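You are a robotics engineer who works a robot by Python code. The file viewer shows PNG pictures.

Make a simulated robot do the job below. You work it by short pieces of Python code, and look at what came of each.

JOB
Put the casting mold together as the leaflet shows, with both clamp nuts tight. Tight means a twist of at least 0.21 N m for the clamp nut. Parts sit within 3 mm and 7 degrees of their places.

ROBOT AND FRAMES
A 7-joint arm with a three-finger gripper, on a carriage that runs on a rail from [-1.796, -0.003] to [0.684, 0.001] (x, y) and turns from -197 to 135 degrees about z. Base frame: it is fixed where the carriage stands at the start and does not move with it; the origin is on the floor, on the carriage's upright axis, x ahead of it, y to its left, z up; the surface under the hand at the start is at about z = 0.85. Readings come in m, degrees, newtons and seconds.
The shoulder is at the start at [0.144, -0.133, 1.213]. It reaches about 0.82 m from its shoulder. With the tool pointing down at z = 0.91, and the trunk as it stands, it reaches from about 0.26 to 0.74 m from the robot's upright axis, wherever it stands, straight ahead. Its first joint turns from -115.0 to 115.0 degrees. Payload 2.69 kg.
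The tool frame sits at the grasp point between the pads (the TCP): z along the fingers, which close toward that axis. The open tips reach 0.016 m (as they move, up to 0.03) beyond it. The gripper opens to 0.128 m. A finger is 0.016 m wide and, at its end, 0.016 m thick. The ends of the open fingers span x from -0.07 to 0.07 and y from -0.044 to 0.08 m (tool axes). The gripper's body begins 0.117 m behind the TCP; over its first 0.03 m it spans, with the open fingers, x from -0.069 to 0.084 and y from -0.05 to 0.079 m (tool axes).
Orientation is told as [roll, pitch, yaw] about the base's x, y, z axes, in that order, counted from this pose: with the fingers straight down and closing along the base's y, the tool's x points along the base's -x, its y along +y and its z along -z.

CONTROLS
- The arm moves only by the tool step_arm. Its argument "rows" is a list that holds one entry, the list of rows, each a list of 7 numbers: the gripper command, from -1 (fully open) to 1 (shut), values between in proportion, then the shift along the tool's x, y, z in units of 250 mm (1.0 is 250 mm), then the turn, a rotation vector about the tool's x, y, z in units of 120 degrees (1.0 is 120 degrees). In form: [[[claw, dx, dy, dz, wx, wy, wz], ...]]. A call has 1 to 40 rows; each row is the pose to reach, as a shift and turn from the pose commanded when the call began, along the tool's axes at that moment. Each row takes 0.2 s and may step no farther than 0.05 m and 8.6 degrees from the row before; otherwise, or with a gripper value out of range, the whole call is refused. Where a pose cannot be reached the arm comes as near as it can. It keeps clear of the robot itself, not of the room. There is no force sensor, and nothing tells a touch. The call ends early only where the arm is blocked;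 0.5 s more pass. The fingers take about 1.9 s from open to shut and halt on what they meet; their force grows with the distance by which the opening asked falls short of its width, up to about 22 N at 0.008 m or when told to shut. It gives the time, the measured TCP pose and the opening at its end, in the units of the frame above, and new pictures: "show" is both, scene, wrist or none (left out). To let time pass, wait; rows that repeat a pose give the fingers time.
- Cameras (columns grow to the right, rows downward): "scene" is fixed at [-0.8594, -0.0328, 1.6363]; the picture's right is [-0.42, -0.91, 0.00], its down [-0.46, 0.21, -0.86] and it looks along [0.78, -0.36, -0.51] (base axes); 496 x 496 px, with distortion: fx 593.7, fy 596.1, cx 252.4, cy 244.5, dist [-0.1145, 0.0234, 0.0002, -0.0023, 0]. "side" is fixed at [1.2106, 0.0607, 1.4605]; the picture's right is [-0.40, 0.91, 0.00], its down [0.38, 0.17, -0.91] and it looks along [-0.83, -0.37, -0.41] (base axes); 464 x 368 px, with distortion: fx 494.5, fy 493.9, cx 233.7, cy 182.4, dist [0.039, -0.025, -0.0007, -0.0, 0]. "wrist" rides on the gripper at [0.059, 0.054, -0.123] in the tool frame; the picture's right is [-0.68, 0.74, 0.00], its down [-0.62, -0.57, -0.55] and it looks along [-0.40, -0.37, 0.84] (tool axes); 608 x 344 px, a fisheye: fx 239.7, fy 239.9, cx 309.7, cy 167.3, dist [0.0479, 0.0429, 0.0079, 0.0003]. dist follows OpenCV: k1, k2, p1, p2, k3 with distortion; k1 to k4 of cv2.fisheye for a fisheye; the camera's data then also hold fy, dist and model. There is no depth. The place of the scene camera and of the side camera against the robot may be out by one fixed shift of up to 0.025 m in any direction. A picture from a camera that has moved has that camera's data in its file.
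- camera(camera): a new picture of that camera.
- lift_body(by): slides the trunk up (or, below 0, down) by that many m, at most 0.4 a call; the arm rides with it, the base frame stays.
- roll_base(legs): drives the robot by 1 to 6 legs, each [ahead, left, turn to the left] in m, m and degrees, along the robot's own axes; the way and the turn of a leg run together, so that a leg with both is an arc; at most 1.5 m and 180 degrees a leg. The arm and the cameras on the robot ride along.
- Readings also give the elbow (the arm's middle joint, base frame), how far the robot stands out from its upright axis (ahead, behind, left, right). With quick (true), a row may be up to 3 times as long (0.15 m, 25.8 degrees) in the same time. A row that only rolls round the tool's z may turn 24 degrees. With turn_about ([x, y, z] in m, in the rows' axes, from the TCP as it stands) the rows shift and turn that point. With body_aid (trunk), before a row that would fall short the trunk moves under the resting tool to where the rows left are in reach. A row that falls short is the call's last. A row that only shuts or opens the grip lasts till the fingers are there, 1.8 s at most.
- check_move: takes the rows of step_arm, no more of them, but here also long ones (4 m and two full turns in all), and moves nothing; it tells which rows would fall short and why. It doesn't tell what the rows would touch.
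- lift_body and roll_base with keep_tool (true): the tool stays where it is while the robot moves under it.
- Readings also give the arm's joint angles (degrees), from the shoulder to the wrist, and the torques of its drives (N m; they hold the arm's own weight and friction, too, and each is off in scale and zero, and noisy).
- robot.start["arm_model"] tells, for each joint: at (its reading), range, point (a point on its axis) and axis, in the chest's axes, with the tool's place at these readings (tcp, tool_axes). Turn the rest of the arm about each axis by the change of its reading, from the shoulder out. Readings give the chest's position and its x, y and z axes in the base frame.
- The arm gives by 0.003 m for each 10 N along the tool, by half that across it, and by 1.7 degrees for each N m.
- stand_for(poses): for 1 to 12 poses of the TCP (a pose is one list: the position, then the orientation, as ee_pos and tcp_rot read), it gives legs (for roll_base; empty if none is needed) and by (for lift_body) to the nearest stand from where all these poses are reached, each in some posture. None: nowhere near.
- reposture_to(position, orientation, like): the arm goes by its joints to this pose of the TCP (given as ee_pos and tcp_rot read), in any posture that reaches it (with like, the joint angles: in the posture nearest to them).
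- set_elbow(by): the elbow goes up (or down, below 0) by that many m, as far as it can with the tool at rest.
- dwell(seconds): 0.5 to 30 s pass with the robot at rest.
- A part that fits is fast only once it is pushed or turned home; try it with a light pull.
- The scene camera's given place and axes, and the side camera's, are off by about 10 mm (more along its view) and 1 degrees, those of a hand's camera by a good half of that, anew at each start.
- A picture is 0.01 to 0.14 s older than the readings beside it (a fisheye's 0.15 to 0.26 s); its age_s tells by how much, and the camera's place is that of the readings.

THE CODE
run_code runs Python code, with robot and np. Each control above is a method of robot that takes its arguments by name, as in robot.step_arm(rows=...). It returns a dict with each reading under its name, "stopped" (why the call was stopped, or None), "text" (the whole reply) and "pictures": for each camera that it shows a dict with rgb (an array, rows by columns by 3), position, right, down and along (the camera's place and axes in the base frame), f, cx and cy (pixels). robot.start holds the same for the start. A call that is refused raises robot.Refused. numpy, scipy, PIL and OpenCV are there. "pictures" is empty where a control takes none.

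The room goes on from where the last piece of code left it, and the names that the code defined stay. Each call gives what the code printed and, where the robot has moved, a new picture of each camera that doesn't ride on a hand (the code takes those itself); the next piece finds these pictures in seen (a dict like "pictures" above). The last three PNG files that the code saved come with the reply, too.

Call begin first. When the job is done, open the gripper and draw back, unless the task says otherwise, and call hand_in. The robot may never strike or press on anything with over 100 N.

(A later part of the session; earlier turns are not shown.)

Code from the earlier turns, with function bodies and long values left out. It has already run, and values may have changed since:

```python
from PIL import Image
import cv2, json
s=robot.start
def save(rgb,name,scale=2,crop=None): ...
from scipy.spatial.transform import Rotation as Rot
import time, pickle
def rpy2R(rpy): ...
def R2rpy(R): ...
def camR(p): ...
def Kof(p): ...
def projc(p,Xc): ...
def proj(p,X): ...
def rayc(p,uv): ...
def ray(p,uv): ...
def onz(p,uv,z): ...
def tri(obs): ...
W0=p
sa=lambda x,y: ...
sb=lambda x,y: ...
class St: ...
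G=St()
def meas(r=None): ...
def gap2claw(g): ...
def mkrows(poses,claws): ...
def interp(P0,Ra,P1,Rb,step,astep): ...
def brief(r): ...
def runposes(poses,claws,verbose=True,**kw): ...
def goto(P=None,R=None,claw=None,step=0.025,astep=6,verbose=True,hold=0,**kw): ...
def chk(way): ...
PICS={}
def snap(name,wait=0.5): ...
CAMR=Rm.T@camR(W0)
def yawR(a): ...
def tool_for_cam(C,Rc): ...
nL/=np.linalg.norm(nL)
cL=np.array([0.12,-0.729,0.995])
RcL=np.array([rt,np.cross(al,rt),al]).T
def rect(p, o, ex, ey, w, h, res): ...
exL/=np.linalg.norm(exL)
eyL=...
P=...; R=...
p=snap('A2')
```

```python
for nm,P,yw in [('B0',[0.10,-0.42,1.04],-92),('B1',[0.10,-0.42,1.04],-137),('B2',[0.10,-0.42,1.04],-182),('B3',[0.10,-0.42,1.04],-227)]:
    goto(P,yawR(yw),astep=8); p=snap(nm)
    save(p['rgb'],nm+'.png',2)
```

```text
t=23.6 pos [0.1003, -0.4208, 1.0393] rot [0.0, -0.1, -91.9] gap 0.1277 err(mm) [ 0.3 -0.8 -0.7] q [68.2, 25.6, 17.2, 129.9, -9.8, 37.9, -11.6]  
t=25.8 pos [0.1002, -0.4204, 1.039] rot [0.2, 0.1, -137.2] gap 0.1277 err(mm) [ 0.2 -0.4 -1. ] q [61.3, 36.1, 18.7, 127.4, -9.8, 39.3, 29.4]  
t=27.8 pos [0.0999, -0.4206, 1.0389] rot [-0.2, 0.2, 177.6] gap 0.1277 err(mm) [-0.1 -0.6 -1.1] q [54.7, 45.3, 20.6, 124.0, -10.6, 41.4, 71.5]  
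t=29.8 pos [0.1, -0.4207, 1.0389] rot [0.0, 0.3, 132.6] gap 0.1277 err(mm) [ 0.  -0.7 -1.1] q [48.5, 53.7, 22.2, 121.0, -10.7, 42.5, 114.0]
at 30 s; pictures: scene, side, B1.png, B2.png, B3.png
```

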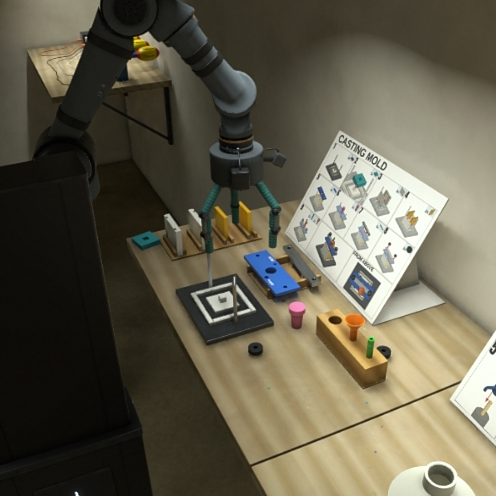

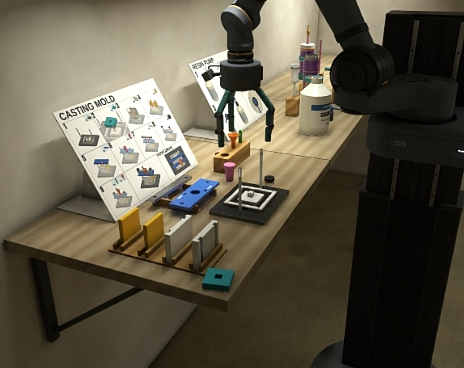

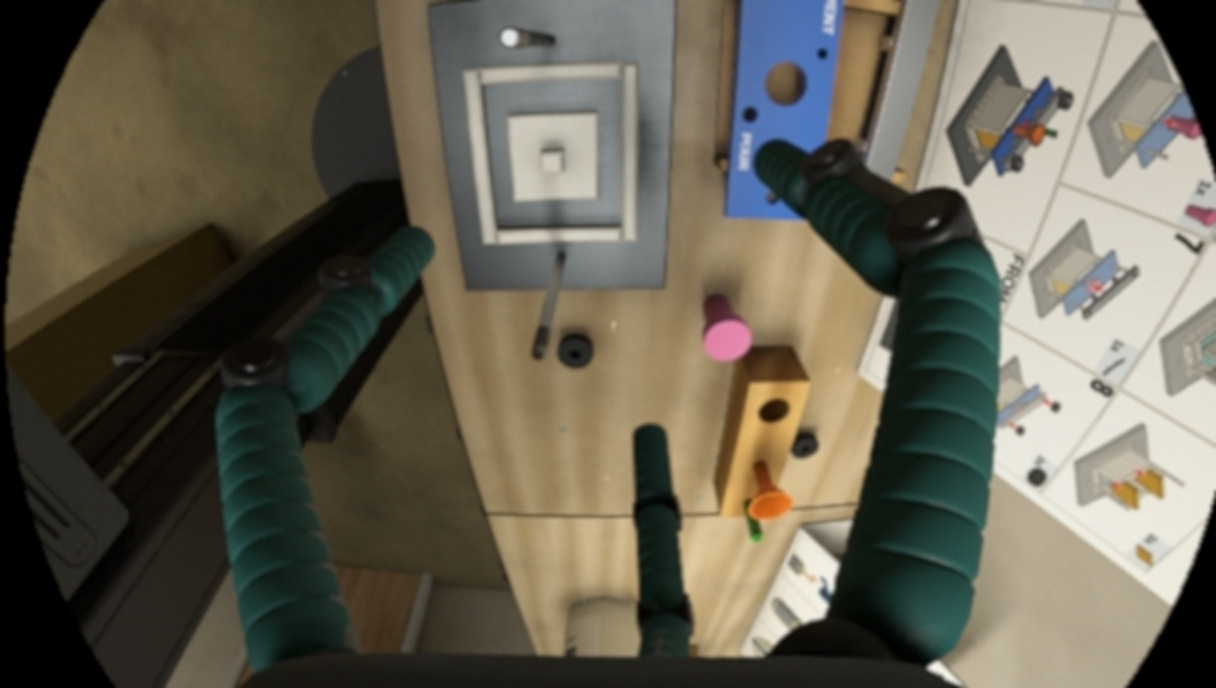

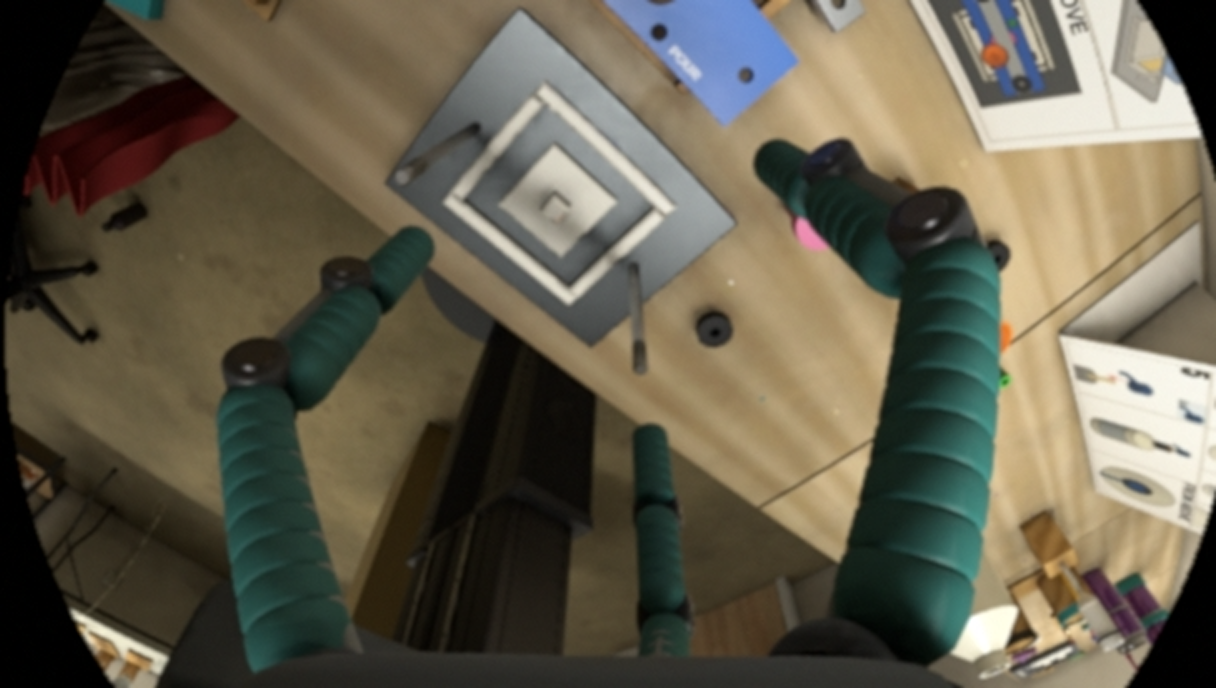

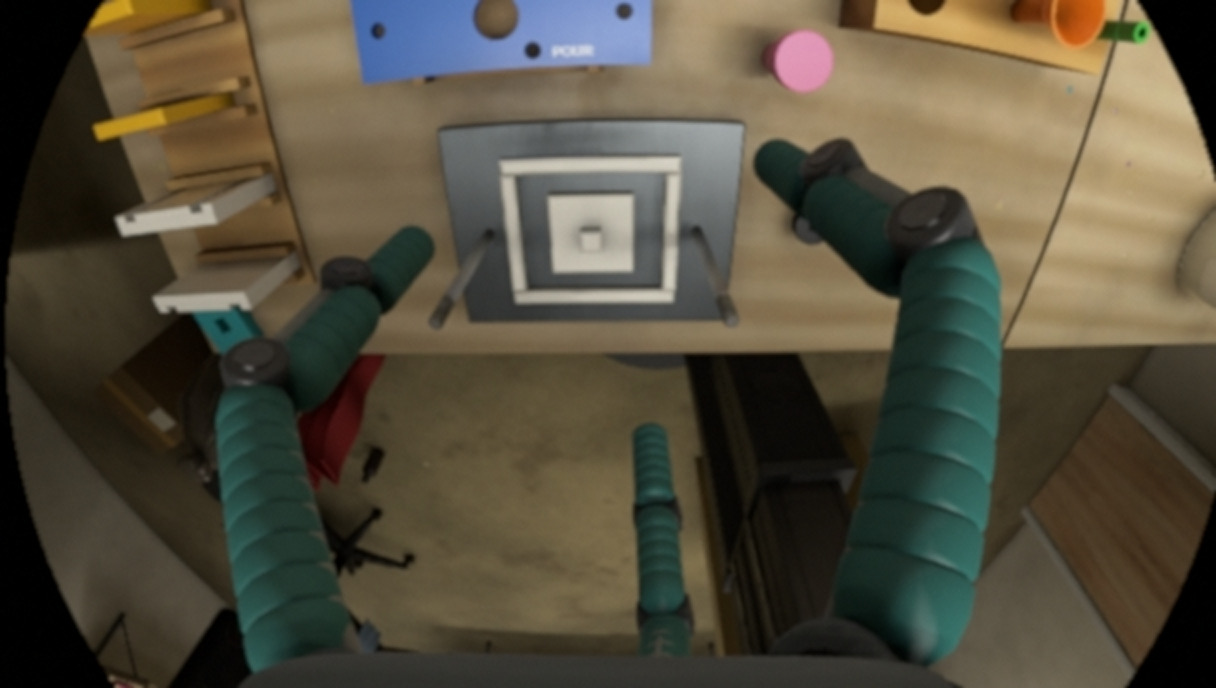

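```python
from scipy.optimize import least_squares
PICS['W0']=W0; W0['P'],W0['R']=meas(s); W0['cmdP']=W0['P']; W0['cmdR']=W0['R']
n2=lambda x,y:np.array([(x+.5)/2-.5,(y+.5)/2-.5])
f2=lambda x,y:np.array([607-((x+.5)/2-.5),343-((y+.5)/2-.5)])
obs={
'peg':{'A0':f2(578,582),'B1':n2(552,160),'B2':n2(556,206),'B3':n2(591,239),'W0':n2(465,71)},
'rod1':{'A0':f2(401,546),'B1':n2(511,38),'B2':n2(402,177),'B3':n2(436,323),'W0':n2(505,160)},
'rod2':{'A0':f2(740,548),'B1':n2(539,353),'B2':n2(640,369),'B3':n2(732,319)},
'pl_pm':{'A0':f2(442,476),'B2':n2(521,9),'B3':n2(440,127),'W0':n2(501,205),'A1':f2(814,488),'A2':f2(468,669)},
'pl_mm':{'A0':f2(721,476),'B1':n2(666,288),'B2':n2(735,223),'B3':n2(744,122),'W0':n2(338,61),'A1':f2(1031,467),'A2':f2(788,663)},
'pl_mp':{'B1':n2(466,289),'B2':n2(591,346),'A1':f2(1094,658)},
'pl_pp':{'B1':n2(429,4),'B2':n2(386,182),'B3':n2(469,321),'W0':n2(618,93)},
'f_pm':{'A0':f2(492,504),'B1':n2(636,63),'B2':n2(544,84),'B3':n2(500,160),'W0':n2(479,163),'A1':f2(881,509)},
'f_mm':{'A0':f2(667,503),'B1':n2(636,240),'B2':n2(677,208),'B3':n2(681,156),'W0':n2(379,73),'A1':f2(1009,493)},
'f_mp':{'A0':f2(675,667),'B1':n2(483,244),'B2':n2(571,305),'B3':n2(674,302),'A1':f2(1056,639)},
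'f_pp':{'A0':f2(483,666),'B1':n2(464,71),'B2':n2(443,201),'B3':n2(515,303),'W0':n2(563,74),'A1':f2(917,673)},
'p_pm':{'A0':f2(535,542),'B1':n2(598,113),'B2':n2(554,144),'B3':n2(548,195),'W0':n2(468,118)},
'p_mm':{'A0':f2(622,541),'B1':n2(597,198),'B2':n2(616,201),'B3':n2(633,194),'W0':n2(423,72)},
'p_mp':{'A0':f2(623,627),'B1':n2(515,200),'B2':n2(562,255),'B3':n2(633,271),'W0':n2(466,24)},
'p_pp':{'A0':f2(533,627),'B1':n2(508,115),'B2':n2(499,202),'B3':n2(554,272),'W0':n2(514,70)},
'lid_pour':{'A0':f2(538,408.5),'B1':n2(750,114),'B2':n2(659,32),'B3':n2(533,50),'W0':n2(407,198),'A2':f2(580,600)},
'lid_vent':{'A0':f2(489,360),'B1':n2(822,54),'A2':f2(517,533)},
'lid_h1':{'A0':f2(420,383),'B3':n2(378,31),'W0':n2(471,278),'A2':f2(433,561),'A1':f2(777,391)},
'lid_h2':{'A0':f2(611,383),'B2':n2(746,75),'B3':n2(624,11),'W0':n2(352,178),'A2':f2(665,565),'A1':f2(943,386)},
'pink':{'A0':f2(753,398),'B1':n2(727,340),'B3':n2(804,60),'W0':n2(269,89),'A2':f2(832,586),'A1':f2(1057,396)},
'nut1':{'A0':f2(813,564),'B1':n2(575,352),'B2':n2(715,331)},
'nut2':{'A2':f2(951,433),'B1':n2(806,446),'L0':f2(980,594)},
'green':{'A2':f2(1079,463),'B3':n2(1141,32),'L0':f2(1130,587),'B1':n2(756,537)},
'funnel':{'A2':f2(1030,467),'L0':f2(1080,601),'B1':n2(771,505),'A1':f2(1164,318)},
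'bar_h1':{'A0':f2(442,299),'A2':f2(453,441),'L0':f2(418,628),'A1':f2(760,299)},
'bar_h2':{'A0':f2(612,307),'A2':f2(662,459),'L0':f2(658,650)},
'teal':{'A0':f2(118,632),'W0':n2(789,289)},
}
for k,p in PICS.items():
    p.setdefault('pos0',np.array(p['position'])); p.setdefault('Rc0',camR(p))
CAL=np.zeros(6)
def corr(p,c):
    q=dict(p); Rc=p['Rc0']@Rot.from_rotvec(c[3:6]).as_matrix(); q['position']=p['pos0']+p['Rc0']@c[:3]
    q['right'],q['down'],q['along']=Rc.T; return q
def resid(c,show=False):
    Q={k:corr(p,c) for k,p in PICS.items()}; out=[]
    for k,o in obs.items():
        X,_=tri([(Q[v],uv) for v,uv in o.items()]); e=[proj(Q[v],X)[0]-uv for v,uv in o.items()]; out+=e
        if show: print(k,X,np.round(np.abs(e).max(),1))
    return np.r_[np.concatenate(out),c[:3]/0.01*0.3,c[3:]/0.02*0.3]
print(np.std(resid(CAL)))
sol=least_squares(resid,CAL,x_scale=0.001,loss='soft_l1',f_scale=0.5); CAL=sol.x
print(CAL[:3]*1000,np.degrees(CAL[3:]),np.std(resid(CAL,True)))
print(np.sqrt(np.diag(np.linalg.inv(sol.jac.T@sol.jac)))*0.4*1000)
```

```text
1.6599273385236026
peg [ 0.1142 -0.3832  0.8768] 0.7
rod1 [ 0.1865 -0.3823  0.9781] 1.7
rod2 [ 0.0416 -0.3835  0.9776] 1.2
pl_pm [ 0.2138 -0.457   0.8566] 1.1
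pl_mm [ 0.0155 -0.4576  0.8592] 1.2
pl_mp [ 0.0159 -0.3103  0.8599] 0.4
pl_pp [ 0.213  -0.3105  0.8621] 0.6
f_pm [ 0.1722 -0.4349  0.8684] 1.2
f_mm [ 0.0562 -0.4362  0.8678] 0.8
f_mp [ 0.0557 -0.3311  0.8689] 0.8
f_pp [ 0.1715 -0.3309  0.8695] 1.0
p_pm [ 0.1416 -0.4111  0.8704] 1.0
p_mm [ 0.0865 -0.4105  0.8673] 0.7
p_mp [ 0.0868 -0.3564  0.8691] 0.9
p_pp [ 0.1418 -0.3562  0.8694] 0.9
lid_pour [ 0.1448 -0.5024  0.8783] 0.7
lid_vent [ 0.1847 -0.5422  0.8808] 0.5
lid_h1 [ 0.2371 -0.522   0.8792] 0.6
lid_h2 [ 0.093  -0.5232  0.879 ] 0.9
pink [-0.0058 -0.501   0.8957] 0.8
nut1 [-0.0444 -0.3897  0.8581] 0.8
nut2 [-0.1625 -0.6118  0.8571] 1.3
green [-0.1974 -0.5506  0.9346] 0.5
funnel [-0.1405 -0.5495  0.9409] 1.2
bar_h1 [ 0.2339 -0.605   0.8803] 0.9
bar_h2 [ 0.0909 -0.5925  0.8819] 1.0
teal [ 0.4684 -0.3083  0.8562] 0.3
[ 3.0883  1.4162 -8.2548] [-0.7785  0.1688  0.3463] 0.46763784901395605
[0.3488 0.6938 0.5942 1.4052 1.0842 0.7365]
at 30 s; pictures: none, as the robot has not moved
```

```python
def reg(p):
    p.setdefault('pos0',np.array(p['position'])); p.setdefault('Rc0',camR(p))
    q=corr(p,CAL); p.update(q); return p
_snap=snap
def snap(name,wait=0.5): return reg(_snap(name,wait))
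for p in PICS.values(): reg(p)
tg=np.array([0.114,-0.40,0.87])
views=[('C0',[0.10,-0.44,1.04],[25,0,0],-227),('C1',[0.05,-0.42,1.04],[0,-25,0],-200),('C2',[0.17,-0.42,1.04],[0,25,0],-137),('C3',[0.12,-0.45,1.04],[-20,0,0],-92)]
for nm,P,tl,yw in views:
    R=Rot.from_rotvec(tl,degrees=True).as_matrix()@yawR(yw)
    chk([(P,R)])
```

```text
every row is in reach
every row is in reach
every row is in reach
every row is in reach
at 30 s; pictures: scene, side
```

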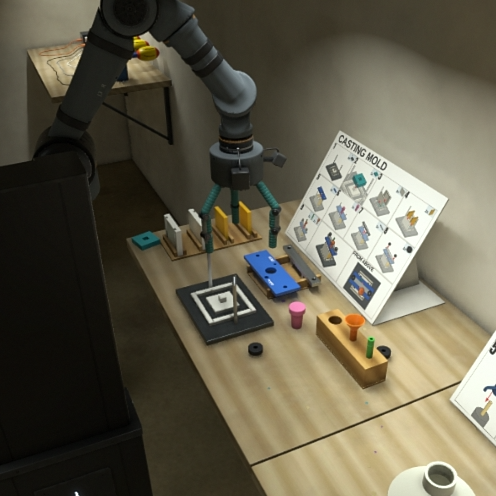

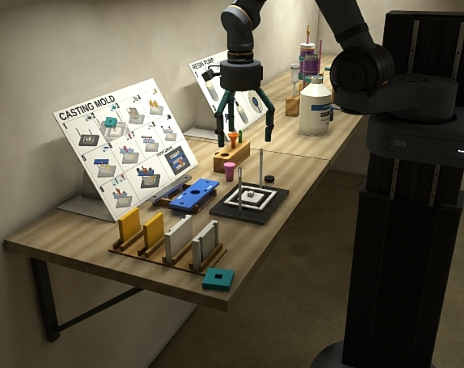

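```python
ims=[]
for nm,P,tl,yw in views:
    R=Rot.from_rotvec(tl,degrees=True).as_matrix()@yawR(yw)
    goto(np.array(P)+[0,0,0.01],R,astep=7); p=snap(nm); ims.append(p['rgb'])
goto([0.12,-0.44,1.05],yawR(-92))
save(np.vstack([np.hstack(ims[:2]),np.hstack(ims[2:])]),'a.png',1.2)
ims=[];ims2=[]
for g in [0.128,0.09,0.06,0.035,0.02,0.0]:
    goto(claw=gap2claw(g),hold=2); p=snap('G%03d'%(g*1000)); ims.append(p['rgb'])
    q=robot.camera(camera='side')['pictures']['side']; PICS['sideG%03d'%(g*1000)]=q
    u,v=proj(q,G.pos+[0,0,0.06])[0].astype(int); ims2.append(q['rgb'][v-55:v+55,u-50:u+50])
save(np.vstack([np.hstack(ims[:2]),np.hstack(ims[2:4]),np.hstack(ims[4:])]),'b.png',1.2)
save(np.vstack([np.hstack(ims2[:3]),np.hstack(ims2[3:])]),'c.png',4.5)
```

```text
t=31.5 pos [0.0993, -0.4395, 1.0491] rot [-17.8, -18.4, 135.8] gap 0.1277 err(mm) [-0.7  0.5 -0.9] q [63.4, 30.7, 41.9, 87.4, -28.8, 90.6, 107.1]  
t=33.8 pos [0.0508, -0.4191, 1.0491] rot [-8.9, 23.7, 158.2] gap 0.1277 err(mm) [ 0.8  0.9 -0.9] q [73.1, 50.0, 26.5, 118.8, 10.5, 61.1, 40.4]  
t=37.1 pos [0.1716, -0.419, 1.0496] rot [-17.5, -18.0, -134.4] gap 0.1277 err(mm) [ 1.6  1.  -0.4] q [40.9, 30.0, 28.4, 114.7, -47.0, 58.3, 73.9]  
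t=39.7 pos [0.1196, -0.4505, 1.0492] rot [0.6, -20.0, -92.1] gap 0.1277 err(mm) [-0.4 -0.5 -0.8] q [69.4, 19.0, 9.0, 146.9, -11.0, 4.7, 12.1]  
t=41.5 pos [0.1205, -0.4398, 1.0492] rot [0.1, -0.1, -91.8] gap 0.1277 err(mm) [ 0.5  0.2 -0.8] q [76.2, 9.4, 18.0, 125.6, -10.7, 42.5, -5.0]  
t=42.2 pos [0.1202, -0.4397, 1.0492] rot [0.1, -0.2, -91.9] gap 0.1277 err(mm) [ 0.2  0.3 -0.8] q [76.1, 9.5, 17.9, 125.7, -10.8, 42.4, -4.8]  
t=44.1 pos [0.1202, -0.4397, 1.0492] rot [0.1, -0.2, -91.9] gap 0.0901 err(mm) [ 0.2  0.3 -0.8] q [76.1, 9.5, 17.9, 125.7, -10.8, 42.4, -4.8]  
t=45.8 pos [0.1202, -0.4397, 1.0493] rot [0.1, -0.2, -91.9] gap 0.0598 err(mm) [ 0.2  0.3 -0.7] q [76.1, 9.5, 17.9, 125.7, -10.8, 42.4, -4.8]  
t=47.5 pos [0.1202, -0.4397, 1.0493] rot [0.1, -0.2, -91.9] gap 0.0351 err(mm) [ 0.2  0.3 -0.7] q [76.1, 9.5, 17.9, 125.7, -10.8, 42.4, -4.8]  
t=49.0 pos [0.1202, -0.4397, 1.0493] rot [0.1, -0.2, -91.9] gap 0.0201 err(mm) [ 0.2  0.3 -0.7] q [76.1, 9.5, 17.9, 125.7, -10.8, 42.4, -4.8]  
t=50.9 pos [0.1202, -0.4397, 1.0493] rot [0.1, -0.2, -91.9] gap 0.0025 err(mm) [ 0.2  0.3 -0.7] q [76.1, 9.5, 17.9, 125.7, -10.8, 42.4, -4.8]
at 51 s; pictures: scene, side, a.png, b.png, c.png
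```

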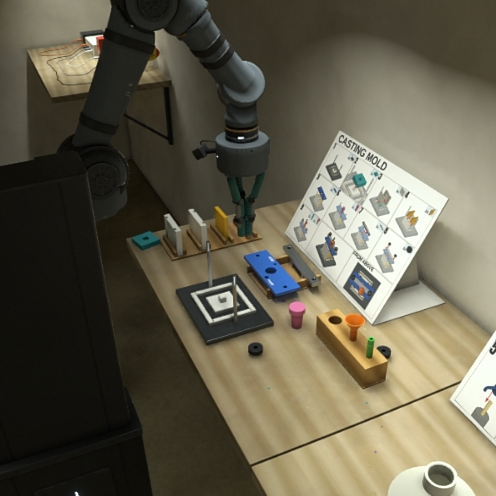

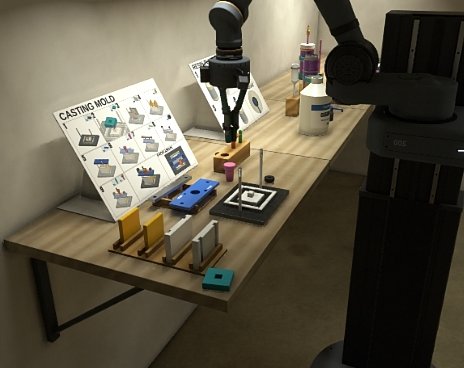

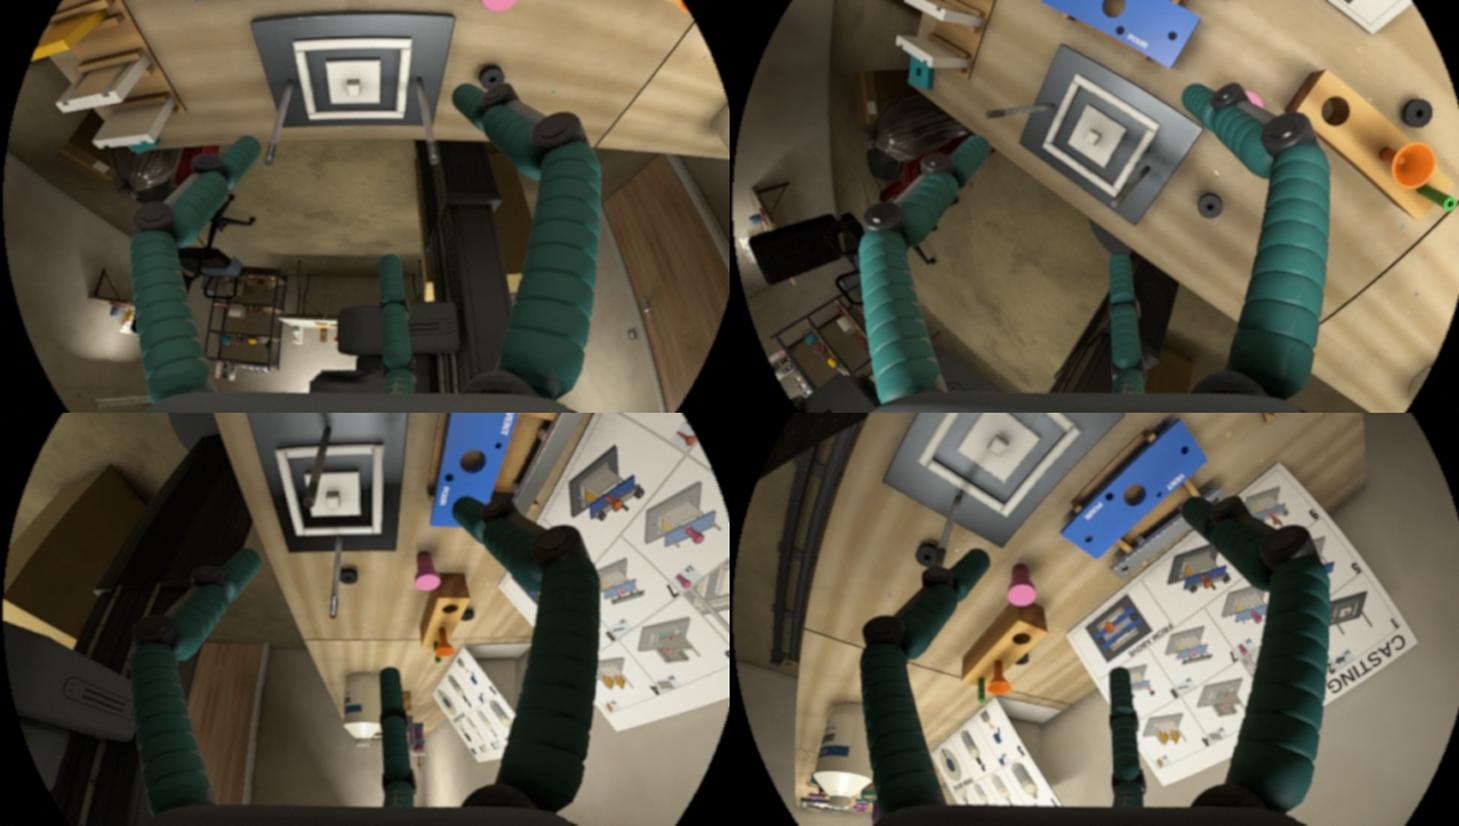

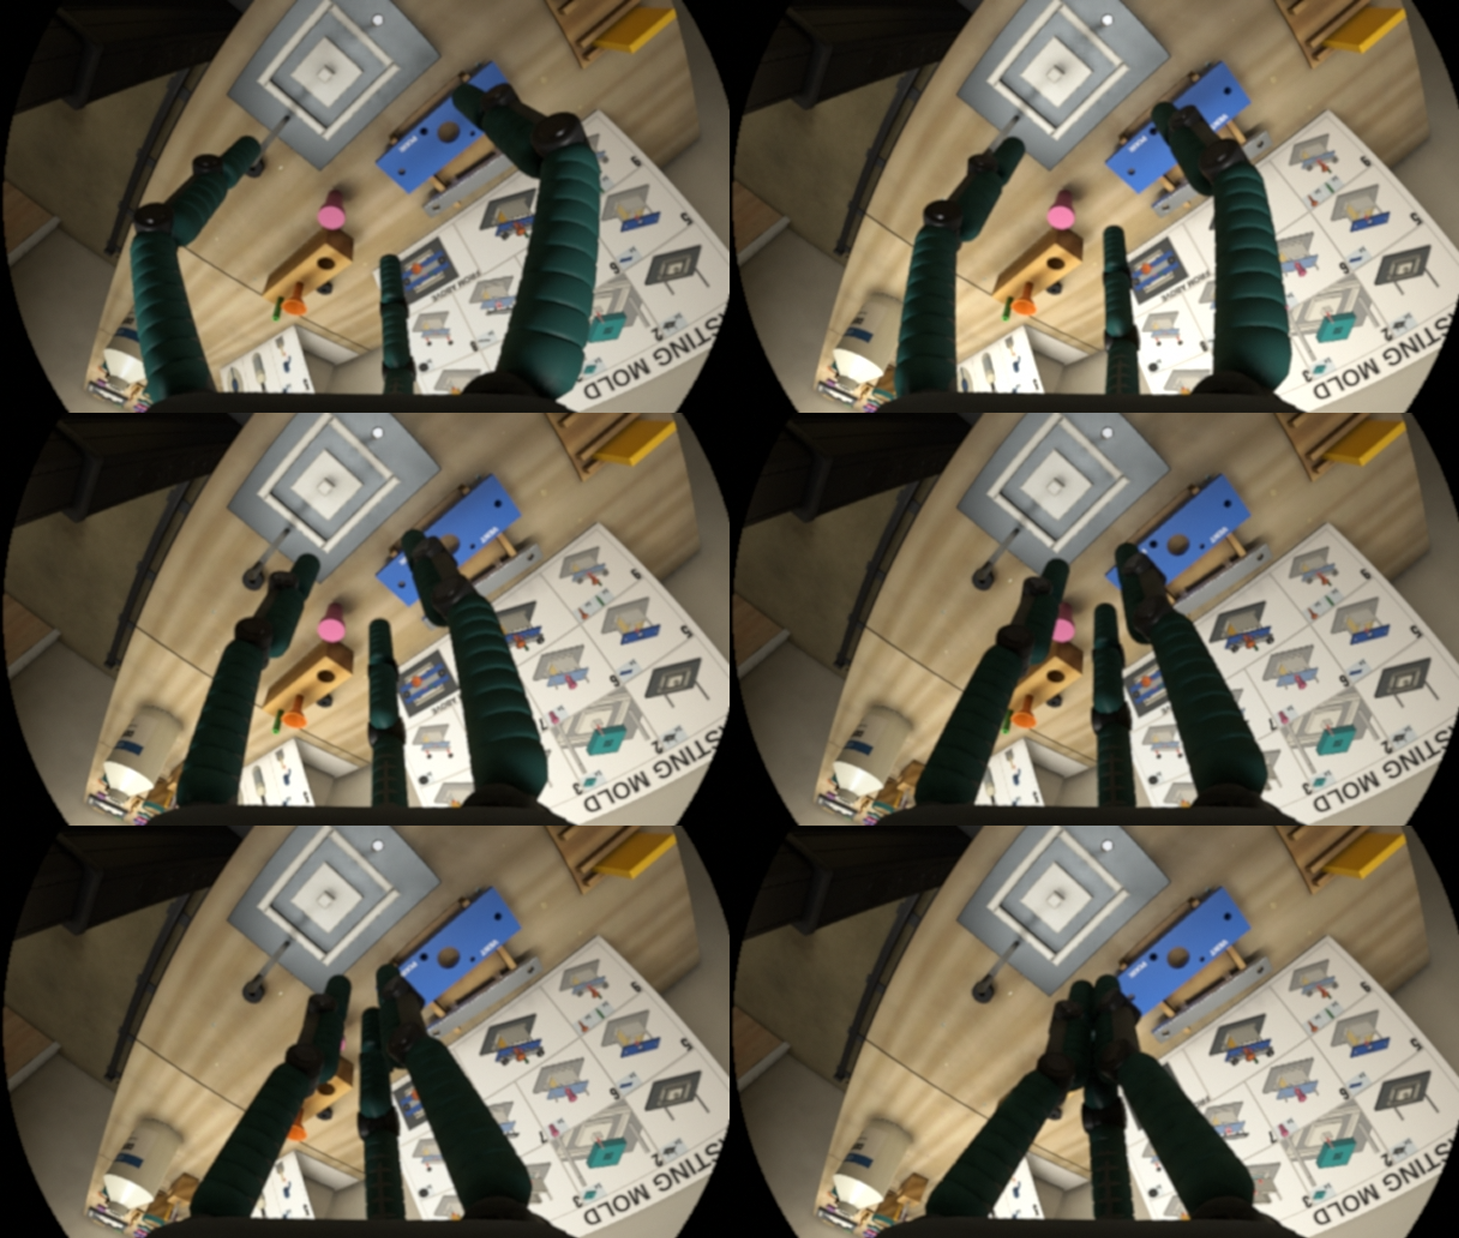

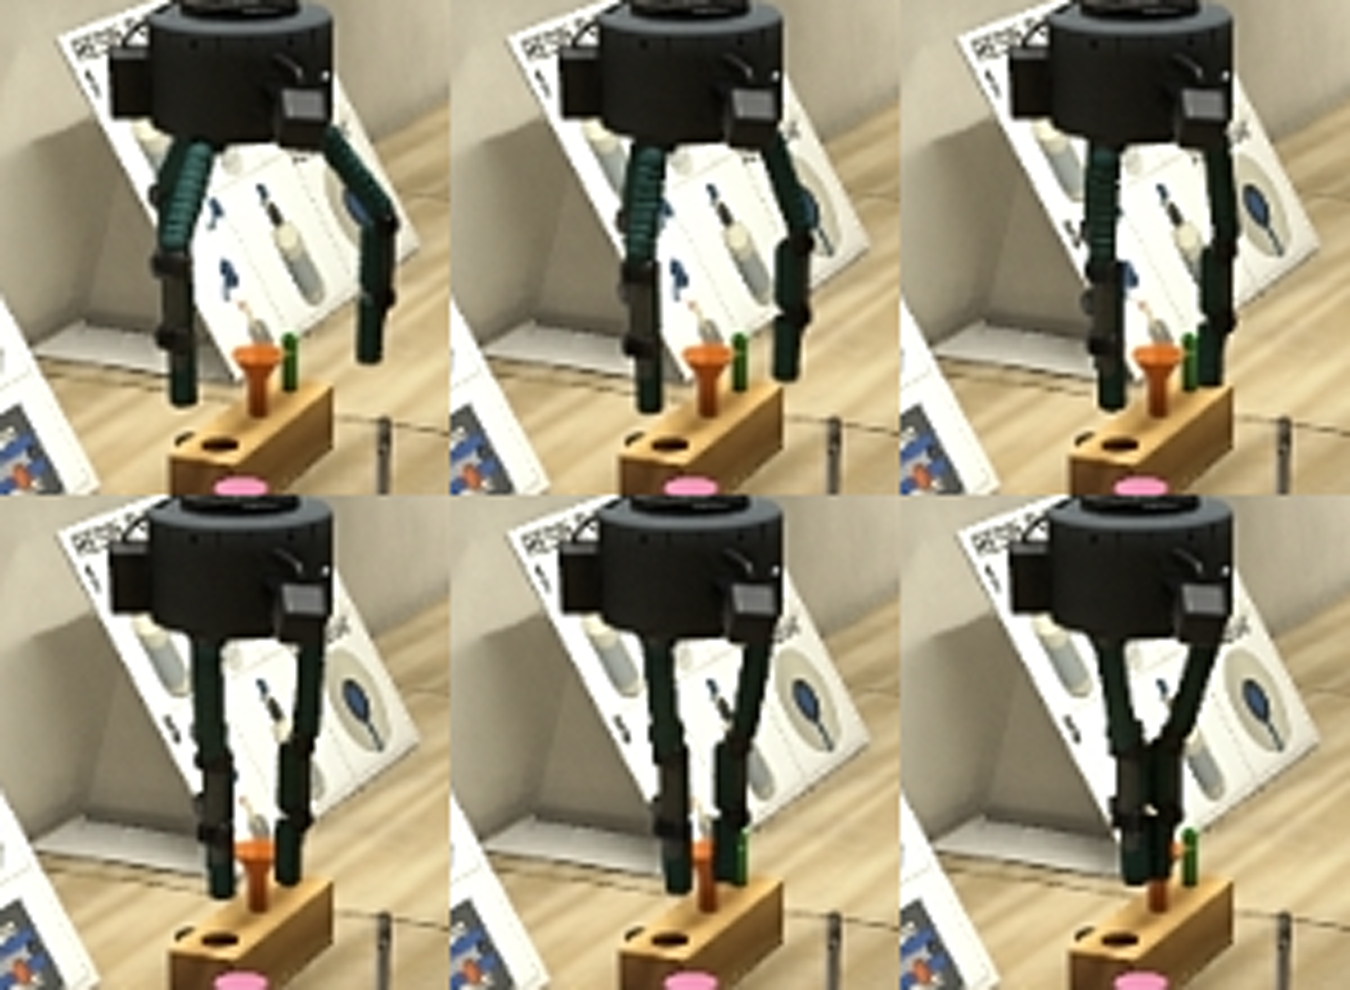

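```python
from scipy.ndimage import map_coordinates, gaussian_filter, binary_dilation
def T(x=0,y=0,z=0,yaw=0,rx=0,ry=0):
    return (np.array([x,y,z],float)/1000,Rot.from_euler('xyz',[rx,ry,yaw],degrees=True).as_matrix())
def mul(A,B): return (A[0]+A[1]@B[0],A[1]@B[1])
def inv(A): return (-A[1].T@A[0],A[1].T)
# primitives in mm in the part frame. Each edge: dict X (N,3), Tn (N,3), n1, n2 (N,3) adjacent face normals, w side width
def seg(F,a,b,n1,n2,N,w1=50,w2=50,m=0.12,mode='auto'):
    a=np.array(a,float);b=np.array(b,float); t=np.linspace(m,1-m,N)[:,None]
    X=(a+(b-a)*t)/1000; d=(b-a)/np.linalg.norm(b-a); o=np.ones((N,1))
    return dict(X=X@F[1].T+F[0],Tn=o*(F[1]@d),n1=o*(F[1]@np.array(n1,float)),n2=o*(F[1]@np.array(n2,float)),w1=w1/1000,w2=w2/1000,mode=mode)
def rectE(F,cx,cy,lx,ly,z,h,N=(10,10),inner=False,bottom=False,wtop=50,m=0.12,mode='auto',sides=(0,1,2,3)):
    s_=-1 if inner else 1; nz=[0,0,-1] if bottom else [0,0,1]; a,b=lx/2,ly/2
    E=[seg(F,[cx-a,cy+b,z],[cx+a,cy+b,z],nz,[0,s_,0],N[0],wtop,h,m,mode),seg(F,[cx-a,cy-b,z],[cx+a,cy-b,z],nz,[0,-s_,0],N[0],wtop,h,m,mode),
       seg(F,[cx+a,cy-b,z],[cx+a,cy+b,z],nz,[s_,0,0],N[1],wtop,h,m,mode),seg(F,[cx-a,cy-b,z],[cx-a,cy+b,z],nz,[-s_,0,0],N[1],wtop,h,m,mode)]
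    return [E[i] for i in sides]
def vertE(F,cx,cy,lx,ly,z0,z1,N=8,m=0.12,mode='auto'):
    return [seg(F,[cx+i*lx/2,cy+j*ly/2,z0],[cx+i*lx/2,cy+j*ly/2,z1],[i,0,0],[0,j,0],N,ly,lx,m,mode) for i in(-1,1) for j in(-1,1)]
def circE(F,cx,cy,r,z,h,N=16,inner=False,bottom=False,mode='auto'):
    a=np.arange(N)*2*np.pi/N; c,s_=np.cos(a),np.sin(a); Z=np.zeros(N)
    X=np.c_[cx+r*c,cy+r*s_,z+Z]/1000
    return [dict(X=X@F[1].T+F[0],Tn=np.c_[-s_,c,Z]@F[1].T,n1=np.c_[Z,Z,Z+(-1 if bottom else 1)]@F[1].T,n2=(-1 if inner else 1)*np.c_[c,s_,Z]@F[1].T,w1=0.05,w2=h/1000,mode=mode)]
def cylE(F,cx,cy,r,z0,z1,C,N=8,r1=None):
    # silhouette lines of a cylinder as seen from camera C
    Cl=F[1].T@(C-F[0])*1000; d=np.array([Cl[0]-cx,Cl[1]-cy]); D=np.linalg.norm(d); a0=np.arctan2(d[1],d[0]); da=np.arccos(min(r/D,0.999)); E=[]
    r1=r if r1 is None else r1
    for sg in(-1,1):
        a=a0+sg*da; E.append(seg(F,[cx+r*np.cos(a),cy+r*np.sin(a),z0],[cx+r1*np.cos(a),cy+r1*np.sin(a),z1],[0,0,1],[0,0,1],N,m=0,mode='always'))
    return E
def occB(F,cx,cy,lx,ly,z0,z1): return (F,np.array([cx-lx/2,cy-ly/2,z0])/1000,np.array([cx+lx/2,cy+ly/2,z1])/1000)
def occluded(C,X,occ):
    bad=np.zeros(len(X),bool)
    for F,lo,hi in occ:
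        o=(X-F[0])@F[1]; c=F[1].T@(C-F[0]); d=c-o; d=np.where(np.abs(d)<1e-9,1e-9,d)
        t1=(lo-o)/d;t2=(hi-o)/d; tn=np.minimum(t1,t2).max(1); tf=np.maximum(t1,t2).min(1)
        L=np.linalg.norm(d,axis=1); bad|=(tf>tn)&((tf-np.maximum(tn,0))*L>0.0006)&(tn<1)&(tf*L>0.0015)
    return bad
def visible(p,e,minw=3.5):
    v=p['position']-e['X']; D=np.linalg.norm(v,axis=1); v=v/D[:,None]
    a=(v*e['n1']).sum(1); b=(v*e['n2']).sum(1)
    if e['mode']=='always': return np.ones(len(D),bool)
    if e['mode']=='top': return a>0
    wa=a*e['w1']/D*p['f']; wb=b*e['w2']/D*p['f']
    sil=((wa>minw)&(b<0.0))|((wb>minw)&(a<0.0))
    if e['mode']=='sil': return sil
    return sil|((wa>minw)&(wb>minw))
def fingermask(p):
    if 'mask' in p: return p['mask']
    H,W=p['rgb'].shape[:2]
    if p['model']!='fisheye': p['mask']=np.zeros((H,W),bool); return p['mask']
    yy,xx=np.mgrid[:H,:W]; m=(np.hypot(xx-p['cx'],yy-p['cy'])>290)|(yy>322)
    m=m.astype(np.uint8); g=p.get('gap',0.1277); Ct,CR=cam_in_tool()
    for c,r in finger_balls(g):
        Xc=(c-Ct)@CR; uv=projc(p,Xc)[0]; cv2.circle(m,(int(round(uv[0])),int(round(uv[1]))),int(r/np.linalg.norm(Xc)*240*1.1+3),1,-1)
    p['mask']=m>0; return p['mask']
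FL,FR0,FTIP=0.062,0.025,0.030
def tipz(g): return FTIP-FL+np.sqrt(FL**2-(g/2-FR0)**2)
def finger_balls(g):
    out=[]; zt=tipz(g)
    for a in np.radians([90,-30,210]):
        u=np.array([np.cos(a),np.sin(a),0]); ez=np.array([0,0,1.]); r=g/2+0.008
        for z in np.linspace(zt-0.005,zt-0.08,26): out.append((u*r+ez*z,0.008))
        for z in np.linspace(zt-0.035,zt-0.08,12): out.append((u*(r+0.007)+ez*z,0.0085))
        for t in np.linspace(0,1,20): out.append((u*((r+0.005)*(1-t)+(FR0+0.013)*t)+ez*((zt-0.08)*(1-t)+(FTIP-0.08-FL)*t),0.009))
    return out
CAMt0=np.mean([p['cmdR'].T@(p['pos0']-p['cmdP']) for k,p in PICS.items() if 'cmdP' in p],0)
CAMR0=Rot.from_matrix([p['cmdR'].T@p['Rc0'] for k,p in PICS.items() if 'cmdP' in p]).mean().as_matrix()
print(CAMt0,CAMR0, np.mean([p['R'].T@(p['pos0']-p['P']) for k,p in PICS.items() if 'cmdP' in p],0))
for k,p in PICS.items():
    if 'cmdP' in p: print(k,np.round(p['R'].T@(p['pos0']-p['P'])*1000,1),np.round(p['cmdR'].T@(p['pos0']-p['cmdP'])*1000,1),np.round(Rot.from_matrix(CAMR0.T@p['R'].T@p['Rc0']).as_rotvec(degrees=True),2),np.round(Rot.from_matrix(CAMR0.T@p['cmdR'].T@p['Rc0']).as_rotvec(degrees=True),2))
def cam_in_tool(): return CAMt0+CAMR0@CAL[:3],CAMR0@Rot.from_rotvec(CAL[3:6]).as_matrix()
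def smooth(p):
    if 'sm' not in p: p['sm']=np.stack([gaussian_filter(p['rgb'][...,i].astype(float),0.6) for i in range(3)])
    return p['sm']
def measure(p,E,occ,rng,thr=4,minw=3.5):
    X=np.vstack([e['X'] for e in E]);Tn=np.vstack([e['Tn'] for e in E]); vis=np.concatenate([visible(p,e,minw) for e in E])
    vis&=~occluded(p['position'],X,occ); vis&=((X-p['position'])@np.array(p['along'])>0.01)
    uv=proj(p,X); t=proj(p,X+Tn*1e-4)-uv; t/=np.linalg.norm(t,axis=1)[:,None]; n=np.c_[-t[:,1],t[:,0]]
    H,W=p['rgb'].shape[:2]; vis&=(uv[:,0]>4)&(uv[:,0]<W-5)&(uv[:,1]>4)&(uv[:,1]<H-5)
    idx=np.where(vis)[0]; idx=idx[~fingermask(p)[np.round(uv[idx,1]).astype(int),np.round(uv[idx,0]).astype(int)]]
    if len(idx)==0: return idx,np.zeros((0,2)),np.zeros((0,2)),np.zeros(0)
    ss=np.arange(-rng-1,rng+1.01,0.25); sm=smooth(p); prof=0
    for dt in(-1,0,1):
        Q=uv[idx,None,:]+n[idx,None,:]*ss[None,:,None]+dt*t[idx,None,:]
        prof=prof+np.stack([map_coordinates(sm[c],[Q[...,1],Q[...,0]],order=1,mode='nearest') for c in range(3)],-1)/3
    g=np.linalg.norm(prof[:,4:]-prof[:,:-4],axis=2); sc=ss[2:-2]; g=gaussian_filter(g,(0,1.0))
    ispk=np.zeros_like(g,bool); ispk[:,1:-1]=(g[:,1:-1]>=g[:,:-2])&(g[:,1:-1]>g[:,2:])
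    score=np.where(ispk,g*np.exp(-0.5*(sc/rng)**2),0); k=score.argmax(1); ar=np.arange(len(idx)); ok=(score[ar,k]>0)&(g[ar,k]>thr)
    k=np.clip(k,1,g.shape[1]-2); a,b,c=g[ar,k-1],g[ar,k],g[ar,k+1]; off=sc[k]+0.25*0.5*(a-c)/np.minimum(a-2*b+c,-1e-9)
    w=np.clip(b/15,0.3,1)
    return idx[ok],(uv[idx]+n[idx]*off[:,None])[ok],n[idx][ok],w[ok]
def fit(model,par,free,views,rngs=(4,2.5,1.5),prior={},cal=False,verbose=True,thr=4,minw=3.5):
    global CAL
    par=dict(par); free=list(free); ps=[PICS[v] if isinstance(v,str) else v for v in views]; nf=len(free)
    x=np.r_[[par[k] for k in free],np.r_[CAL[:3]*1000,np.degrees(CAL[3:])] if cal else []]; par0=dict(par)
    def unpack(x):
        q=dict(par); q.update(zip(free,x[:nf]))
        c=np.r_[x[nf:nf+3]/1000,np.radians(x[nf+3:])] if cal else None
        return q,([corr(p,c) for p in ps] if cal else ps),c
    for rng in rngs:
        q,Q,c=unpack(x); M=[]
        for p0,p in zip(ps,Q):
            smooth(p0);fingermask(p0);p['sm']=p0['sm'];p['mask']=p0['mask']
            E,occ=model(q,p); M.append(measure(p,E,occ,rng,thr,minw))
        def res(x,split=False):
            q,Q,c=unpack(x); out=[]
            for p,(idx,m,n,w) in zip(Q,M):
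                if len(idx)==0: out.append(np.zeros(0)); continue
                X=np.vstack([e['X'] for e in model(q,p)[0]])[idx]; out.append(((proj(p,X)-m)*n).sum(1)*w)
            if split: return out
            out.append(np.array([(q[k]-par0[k])/prior.get(k,30)*0.3 for k in free]))
            return np.concatenate(out)
        so=least_squares(res,x,loss='cauchy',f_scale=max(0.3,rng/5),diff_step=None,x_scale=1.0,max_nfev=25); x=so.x
    q,Q,c=unpack(x); o=res(x,True); sd=np.sqrt(np.diag(np.linalg.pinv(so.jac.T@so.jac)))*0.5
    if verbose:
        print('n/mad:',[(len(r),round(float(np.median(np.abs(r))),2) if len(r) else None) for r in o])
        print(', '.join('%s=%.2f(%.2f)'%(k,q[k],sd[i]) for i,k in enumerate(free)))
        if cal: print('cal',x[nf:],sd[nf:])
    if cal:
        CAL=c
        for p in PICS.values():
            if 'pos0' in p: p.update(corr(p,CAL))
    return q
def overlay(p,model,par,scale=4,pad=25,box=None,dots=True,minw=3.5,gamma=1.0):
    p=PICS[p] if isinstance(p,str) else p
    E,occ=model(par,p); X=np.vstack([e['X'] for e in E]); vis=np.concatenate([visible(p,e,minw) for e in E])&~occluded(p['position'],X,occ); uv=proj(p,X)
    H,W=p['rgb'].shape[:2]
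    if box is None:
        x0,y0=np.maximum(uv.min(0)-pad,0).astype(int); x1,y1=np.minimum(uv.max(0)+pad,[W,H]).astype(int)
    else: x0,y0,x1,y1=box
    if x1<=x0+2 or y1<=y0+2: return np.zeros((10,10,3),np.uint8)
    im=cv2.resize(np.ascontiguousarray(p['rgb'][y0:y1,x0:x1]),None,fx=scale,fy=scale,interpolation=cv2.INTER_CUBIC)
    if gamma!=1: im=(255*(im/255.)**gamma).astype(np.uint8)
    if dots:
        for (u,v),ok in zip(uv,vis):
            if ok and abs(u)<2000 and abs(v)<2000: cv2.circle(im,(int(round(((u-x0+.5)*scale-.5)*16)),int(round(((v-y0+.5)*scale-.5)*16))),22,(255,0,0),-1,cv2.LINE_AA,4)
    return im
def mosaic(ims,name,W=1500):
    rows=[];cur=[];w=0
    for im in ims:
        if cur and w+im.shape[1]>W: rows.append(cur);cur=[];w=0
        cur.append(im);w+=im.shape[1]+4
    rows.append(cur); Ht=sum(max(i.shape[0] for i in r)+4 for r in rows); Wt=max(sum(i.shape[1]+4 for i in r) for r in rows)
    out=np.zeros((Ht,Wt,3),np.uint8);y=0
    for r in rows:
        x=0
        for i in r: out[y:y+i.shape[0],x:x+i.shape[1]]=i; x+=i.shape[1]+4
        y+=max(i.shape[0] for i in r)+4
    Image.fromarray(out).save(name)
def m_base(q,p):
    F=T(q['bx'],q['by'],0,q['byaw'])
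    E=rectE(F,0,0,q['plx'],q['ply'],q['plz'],12,(16,12))
    E+=rectE(F,0,0,q['fox'],q['foy'],q['fz'],q['fz']-q['plz'],(12,12),wtop=8,mode='sil')+rectE(F,0,0,q['fix'],q['fiy'],q['fz'],q['fz']-q['plz'],(12,12),inner=True,wtop=8,mode='sil')
    E+=rectE(F,0,0,q['px'],q['py'],q['pz'],q['pz']-q['plz'],(8,8),mode='sil')
    for sg in(-1,1): E+=cylE(F,sg*q['rodx'],0,q['rodr'],q['plz']+20,q['rodz']-5,p['position'],10)
    occ=[occB(F,sg*q['rodx'],0,9,9,q['plz'],q['plz']+19) for sg in(-1,1)]+[occB(F,0,0,14,14,q['pz'],877)]
    return E,occ
def m_lid(q,p):
    F=T(q['lx'],q['ly'],q['lz'],q['lyaw'])
    return lid_edges(F,q),[]
def lid_edges(F,q):
    E=rectE(F,0,0,q['lL'],q['lW'],0,6,(16,8),mode='sil')
    for sg in(-1,1): E+=circE(F,sg*q['lhx'],0,q['lhr'],0,6,10,inner=True,mode='top')
    E+=circE(F,0,0,q['lcr'],0,6,20,inner=True,mode='top')+circE(F,q['lpx'],q['lpy'],q['lpr'],0,6,10,inner=True,mode='top')+circE(F,q['lvx'],q['lvy'],q['lvr'],0,6,10,inner=True,mode='top')
    return E
def both(*ms):
    def m(q,p):
        E=[];O=[]
        for f in ms:
            e,o=f(q,p);E+=e;O+=o
        return E,O
    return m
Q=dict(bx=114.1,by=-383.3,byaw=0.3,plx=198,ply=147,plz=860,fox=116,foy=104.5,fix=100,fiy=88.5,fz=868.5,px=55,py=54.5,pz=869,rodx=72.3,rodr=3,rodz=978,
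       lx=165,ly=-522.5,lz=879.3,lyaw=0.4,lL=176,lW=60,lhx=72.2,lhr=4.3,lcr=13.5,lpx=-20,lpy=20,lpr=4.5,lvx=20,lvy=-20,lvr=3)
VW=['W0','A0','A1','A2','B0','B1','B2','B3','C0','C1','C2','C3','G128']
t0=time.time()
Q=fit(both(m_base,m_lid),Q,[k for k in Q if k!='rodz'],VW,cal=True,rngs=(3,2,1.5)); print(time.time()-t0)
mosaic([overlay(v,both(m_base,m_lid),Q,3,10) for v in ['A0','B1','C0','C2']],'a.png')
im=PICS['G035']['rgb'].copy(); im[fingermask(PICS['G035'])]//=2; im2=PICS['G128']['rgb'].copy(); im2[fingermask(PICS['G128'])]//=2; save(np.hstack([im,im2]),'b.png',1.2)
```

```text
[ 0.0588  0.0541 -0.1228] [[-0.6771 -0.6153 -0.4037]
 [ 0.7359 -0.5663 -0.3712]
 [-0.0002 -0.5484  0.8362]] [ 0.0589  0.054  -0.1236]
L0 [  60.5   54.7 -122.8] [  59.6   55.1 -123.4] [-0.08 -0.16  0.05] [-0.11 -0.02 -0.21]
L1 [  59.1   54.  -123.2] [  58.8   55.6 -122.3] [-0.07 -0.04 -0.04] [-0.1   0.02 -0.1 ]
L2 [  60.2   54.4 -123.8] [  60.6   54.7 -122.1] [-0.06 -0.07 -0.1 ] [-0.09 -0.   -0.16]
L3 [  60.    55.4 -124.3] [  59.6   55.3 -122.4] [ 0.02 -0.03 -0.07] [-0.01  0.03 -0.13]
A0 [  59.7   54.4 -124.4] [  59.8   53.5 -123.5] [-0.22 -0.02  0.01] [-0.08 -0.07  0.09]
A1 [  60.    54.7 -124.5] [  59.7   54.9 -123.4] [ 0.13  0.08 -0.02] [ 0.06 -0.04  0.02]
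A2 [  59.3   54.2 -122.4] [  57.9   55.2 -122.1] [-0.03  0.24 -0.16] [ 0.05  0.08 -0.03]
B0 [  58.8   53.5 -122.6] [  58.4   53.5 -121.8] [-0.18  0.05 -0.01] [-0.25  0.16 -0.06]
B1 [  59.    53.9 -122.6] [  58.3   53.9 -121.9] [-0.13 -0.01  0.05] [ 0.15  0.06 -0.03]
B2 [  57.9   54.  -124.6] [  57.8   55.2 -123.3] [ 0.11 -0.01  0.02] [-0.02 -0.19  0.02]
B3 [  59.    55.2 -124. ] [  59.    55.5 -123. ] [-0.1  -0.02 -0.05] [ 0.05 -0.18 -0.04]
W0 [  60.    55.  -122.7] [  60.    55.  -122.7] [-0.17  0.01 -0.1 ] [-0.17  0.01 -0.1 ]
C0 [  59.8   54.  -122.6] [  59.2   53.5 -122.3] [-0.21  0.03 -0.1 ] [-0.25 -0.01  0.04]
C1 [  58.3   54.9 -125.1] [  57.8   54.4 -124.1] [-0.11  0.06  0.05] [ 0.09 -0.11 -0.1 ]
C2 [  57.7   54.6 -122.2] [  57.7   54.1 -122.6] [-0.03  0.04 -0.1 ] [ 0.14 -0.1   0.01]
C3 [  59.9   53.4 -123.2] [  59.5   53.3 -121.8] [ 0.09  0.03 -0.08] [-0.02 -0.09 -0.08]
G128 [  57.6   53.  -124.1] [  58.5   52.9 -123.3] [ 0.17 -0.15  0.11] [0.09 0.08 0.14]
G090 [  57.6   53.  -124.1] [  58.5   52.9 -123.3] [ 0.17 -0.15  0.11] [0.09 0.08 0.14]
G060 [  57.6   53.  -124.1] [  58.5   52.9 -123.3] [ 0.17 -0.15  0.11] [0.09 0.08 0.14]
G035 [  57.6   53.  -124.1] [  58.5   52.9 -123.3] [ 0.17 -0.15  0.11] [0.09 0.08 0.14]
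G020 [  57.6   53.  -124.1] [  58.5   52.9 -123.3] [ 0.17 -0.15  0.11] [0.09 0.08 0.14]
G000 [  57.6   53.  -124.1] [  58.5   52.9 -123.3] [ 0.17 -0.15  0.11] [0.09 0.08 0.14]
n/mad: [(182, 0.14), (237, 0.25), (158, 0.37), (87, 0.39), (210, 0.24), (200, 0.37), (171, 0.27), (209, 0.24), (158, 0.59), (186, 0.2), (198, 0.24), (188, 0.32), (219, 0.52)]
bx=114.36(0.07), by=-383.28(0.07), byaw=0.37(0.06), plx=195.86(0.31), ply=147.24(0.27), plz=865.25(0.29), fox=114.10(0.26), foy=102.99(0.25), fix=99.62(0.32), fiy=88.60(0.44), fz=874.27(0.33), px=53.88(0.35), py=53.29(0.33), pz=874.34(0.54), rodx=72.32(0.13), rodr=3.57(0.07), lx=165.40(0.10), ly=-522.56(0.12), lz=881.17(0.25), lyaw=0.53(0.10), lL=173.77(0.28), lW=60.54(0.27), lhx=72.11(0.15), lhr=3.85(0.10), lcr=12.68(0.10), lpx=-19.98(0.18), lpy=20.45(0.18), lpr=3.93(0.11), lvx=20.09(0.28), lvy=-20.36(0.29), lvr=2.71(0.19)
cal [  2.6378   3.4608 -10.4906  -0.5929   0.3271   0.2452] [0.276  0.3334 0.2634 0.0533 0.0466 0.0315]
23.056729555130005
at 51 s; pictures: a.png, b.png
```

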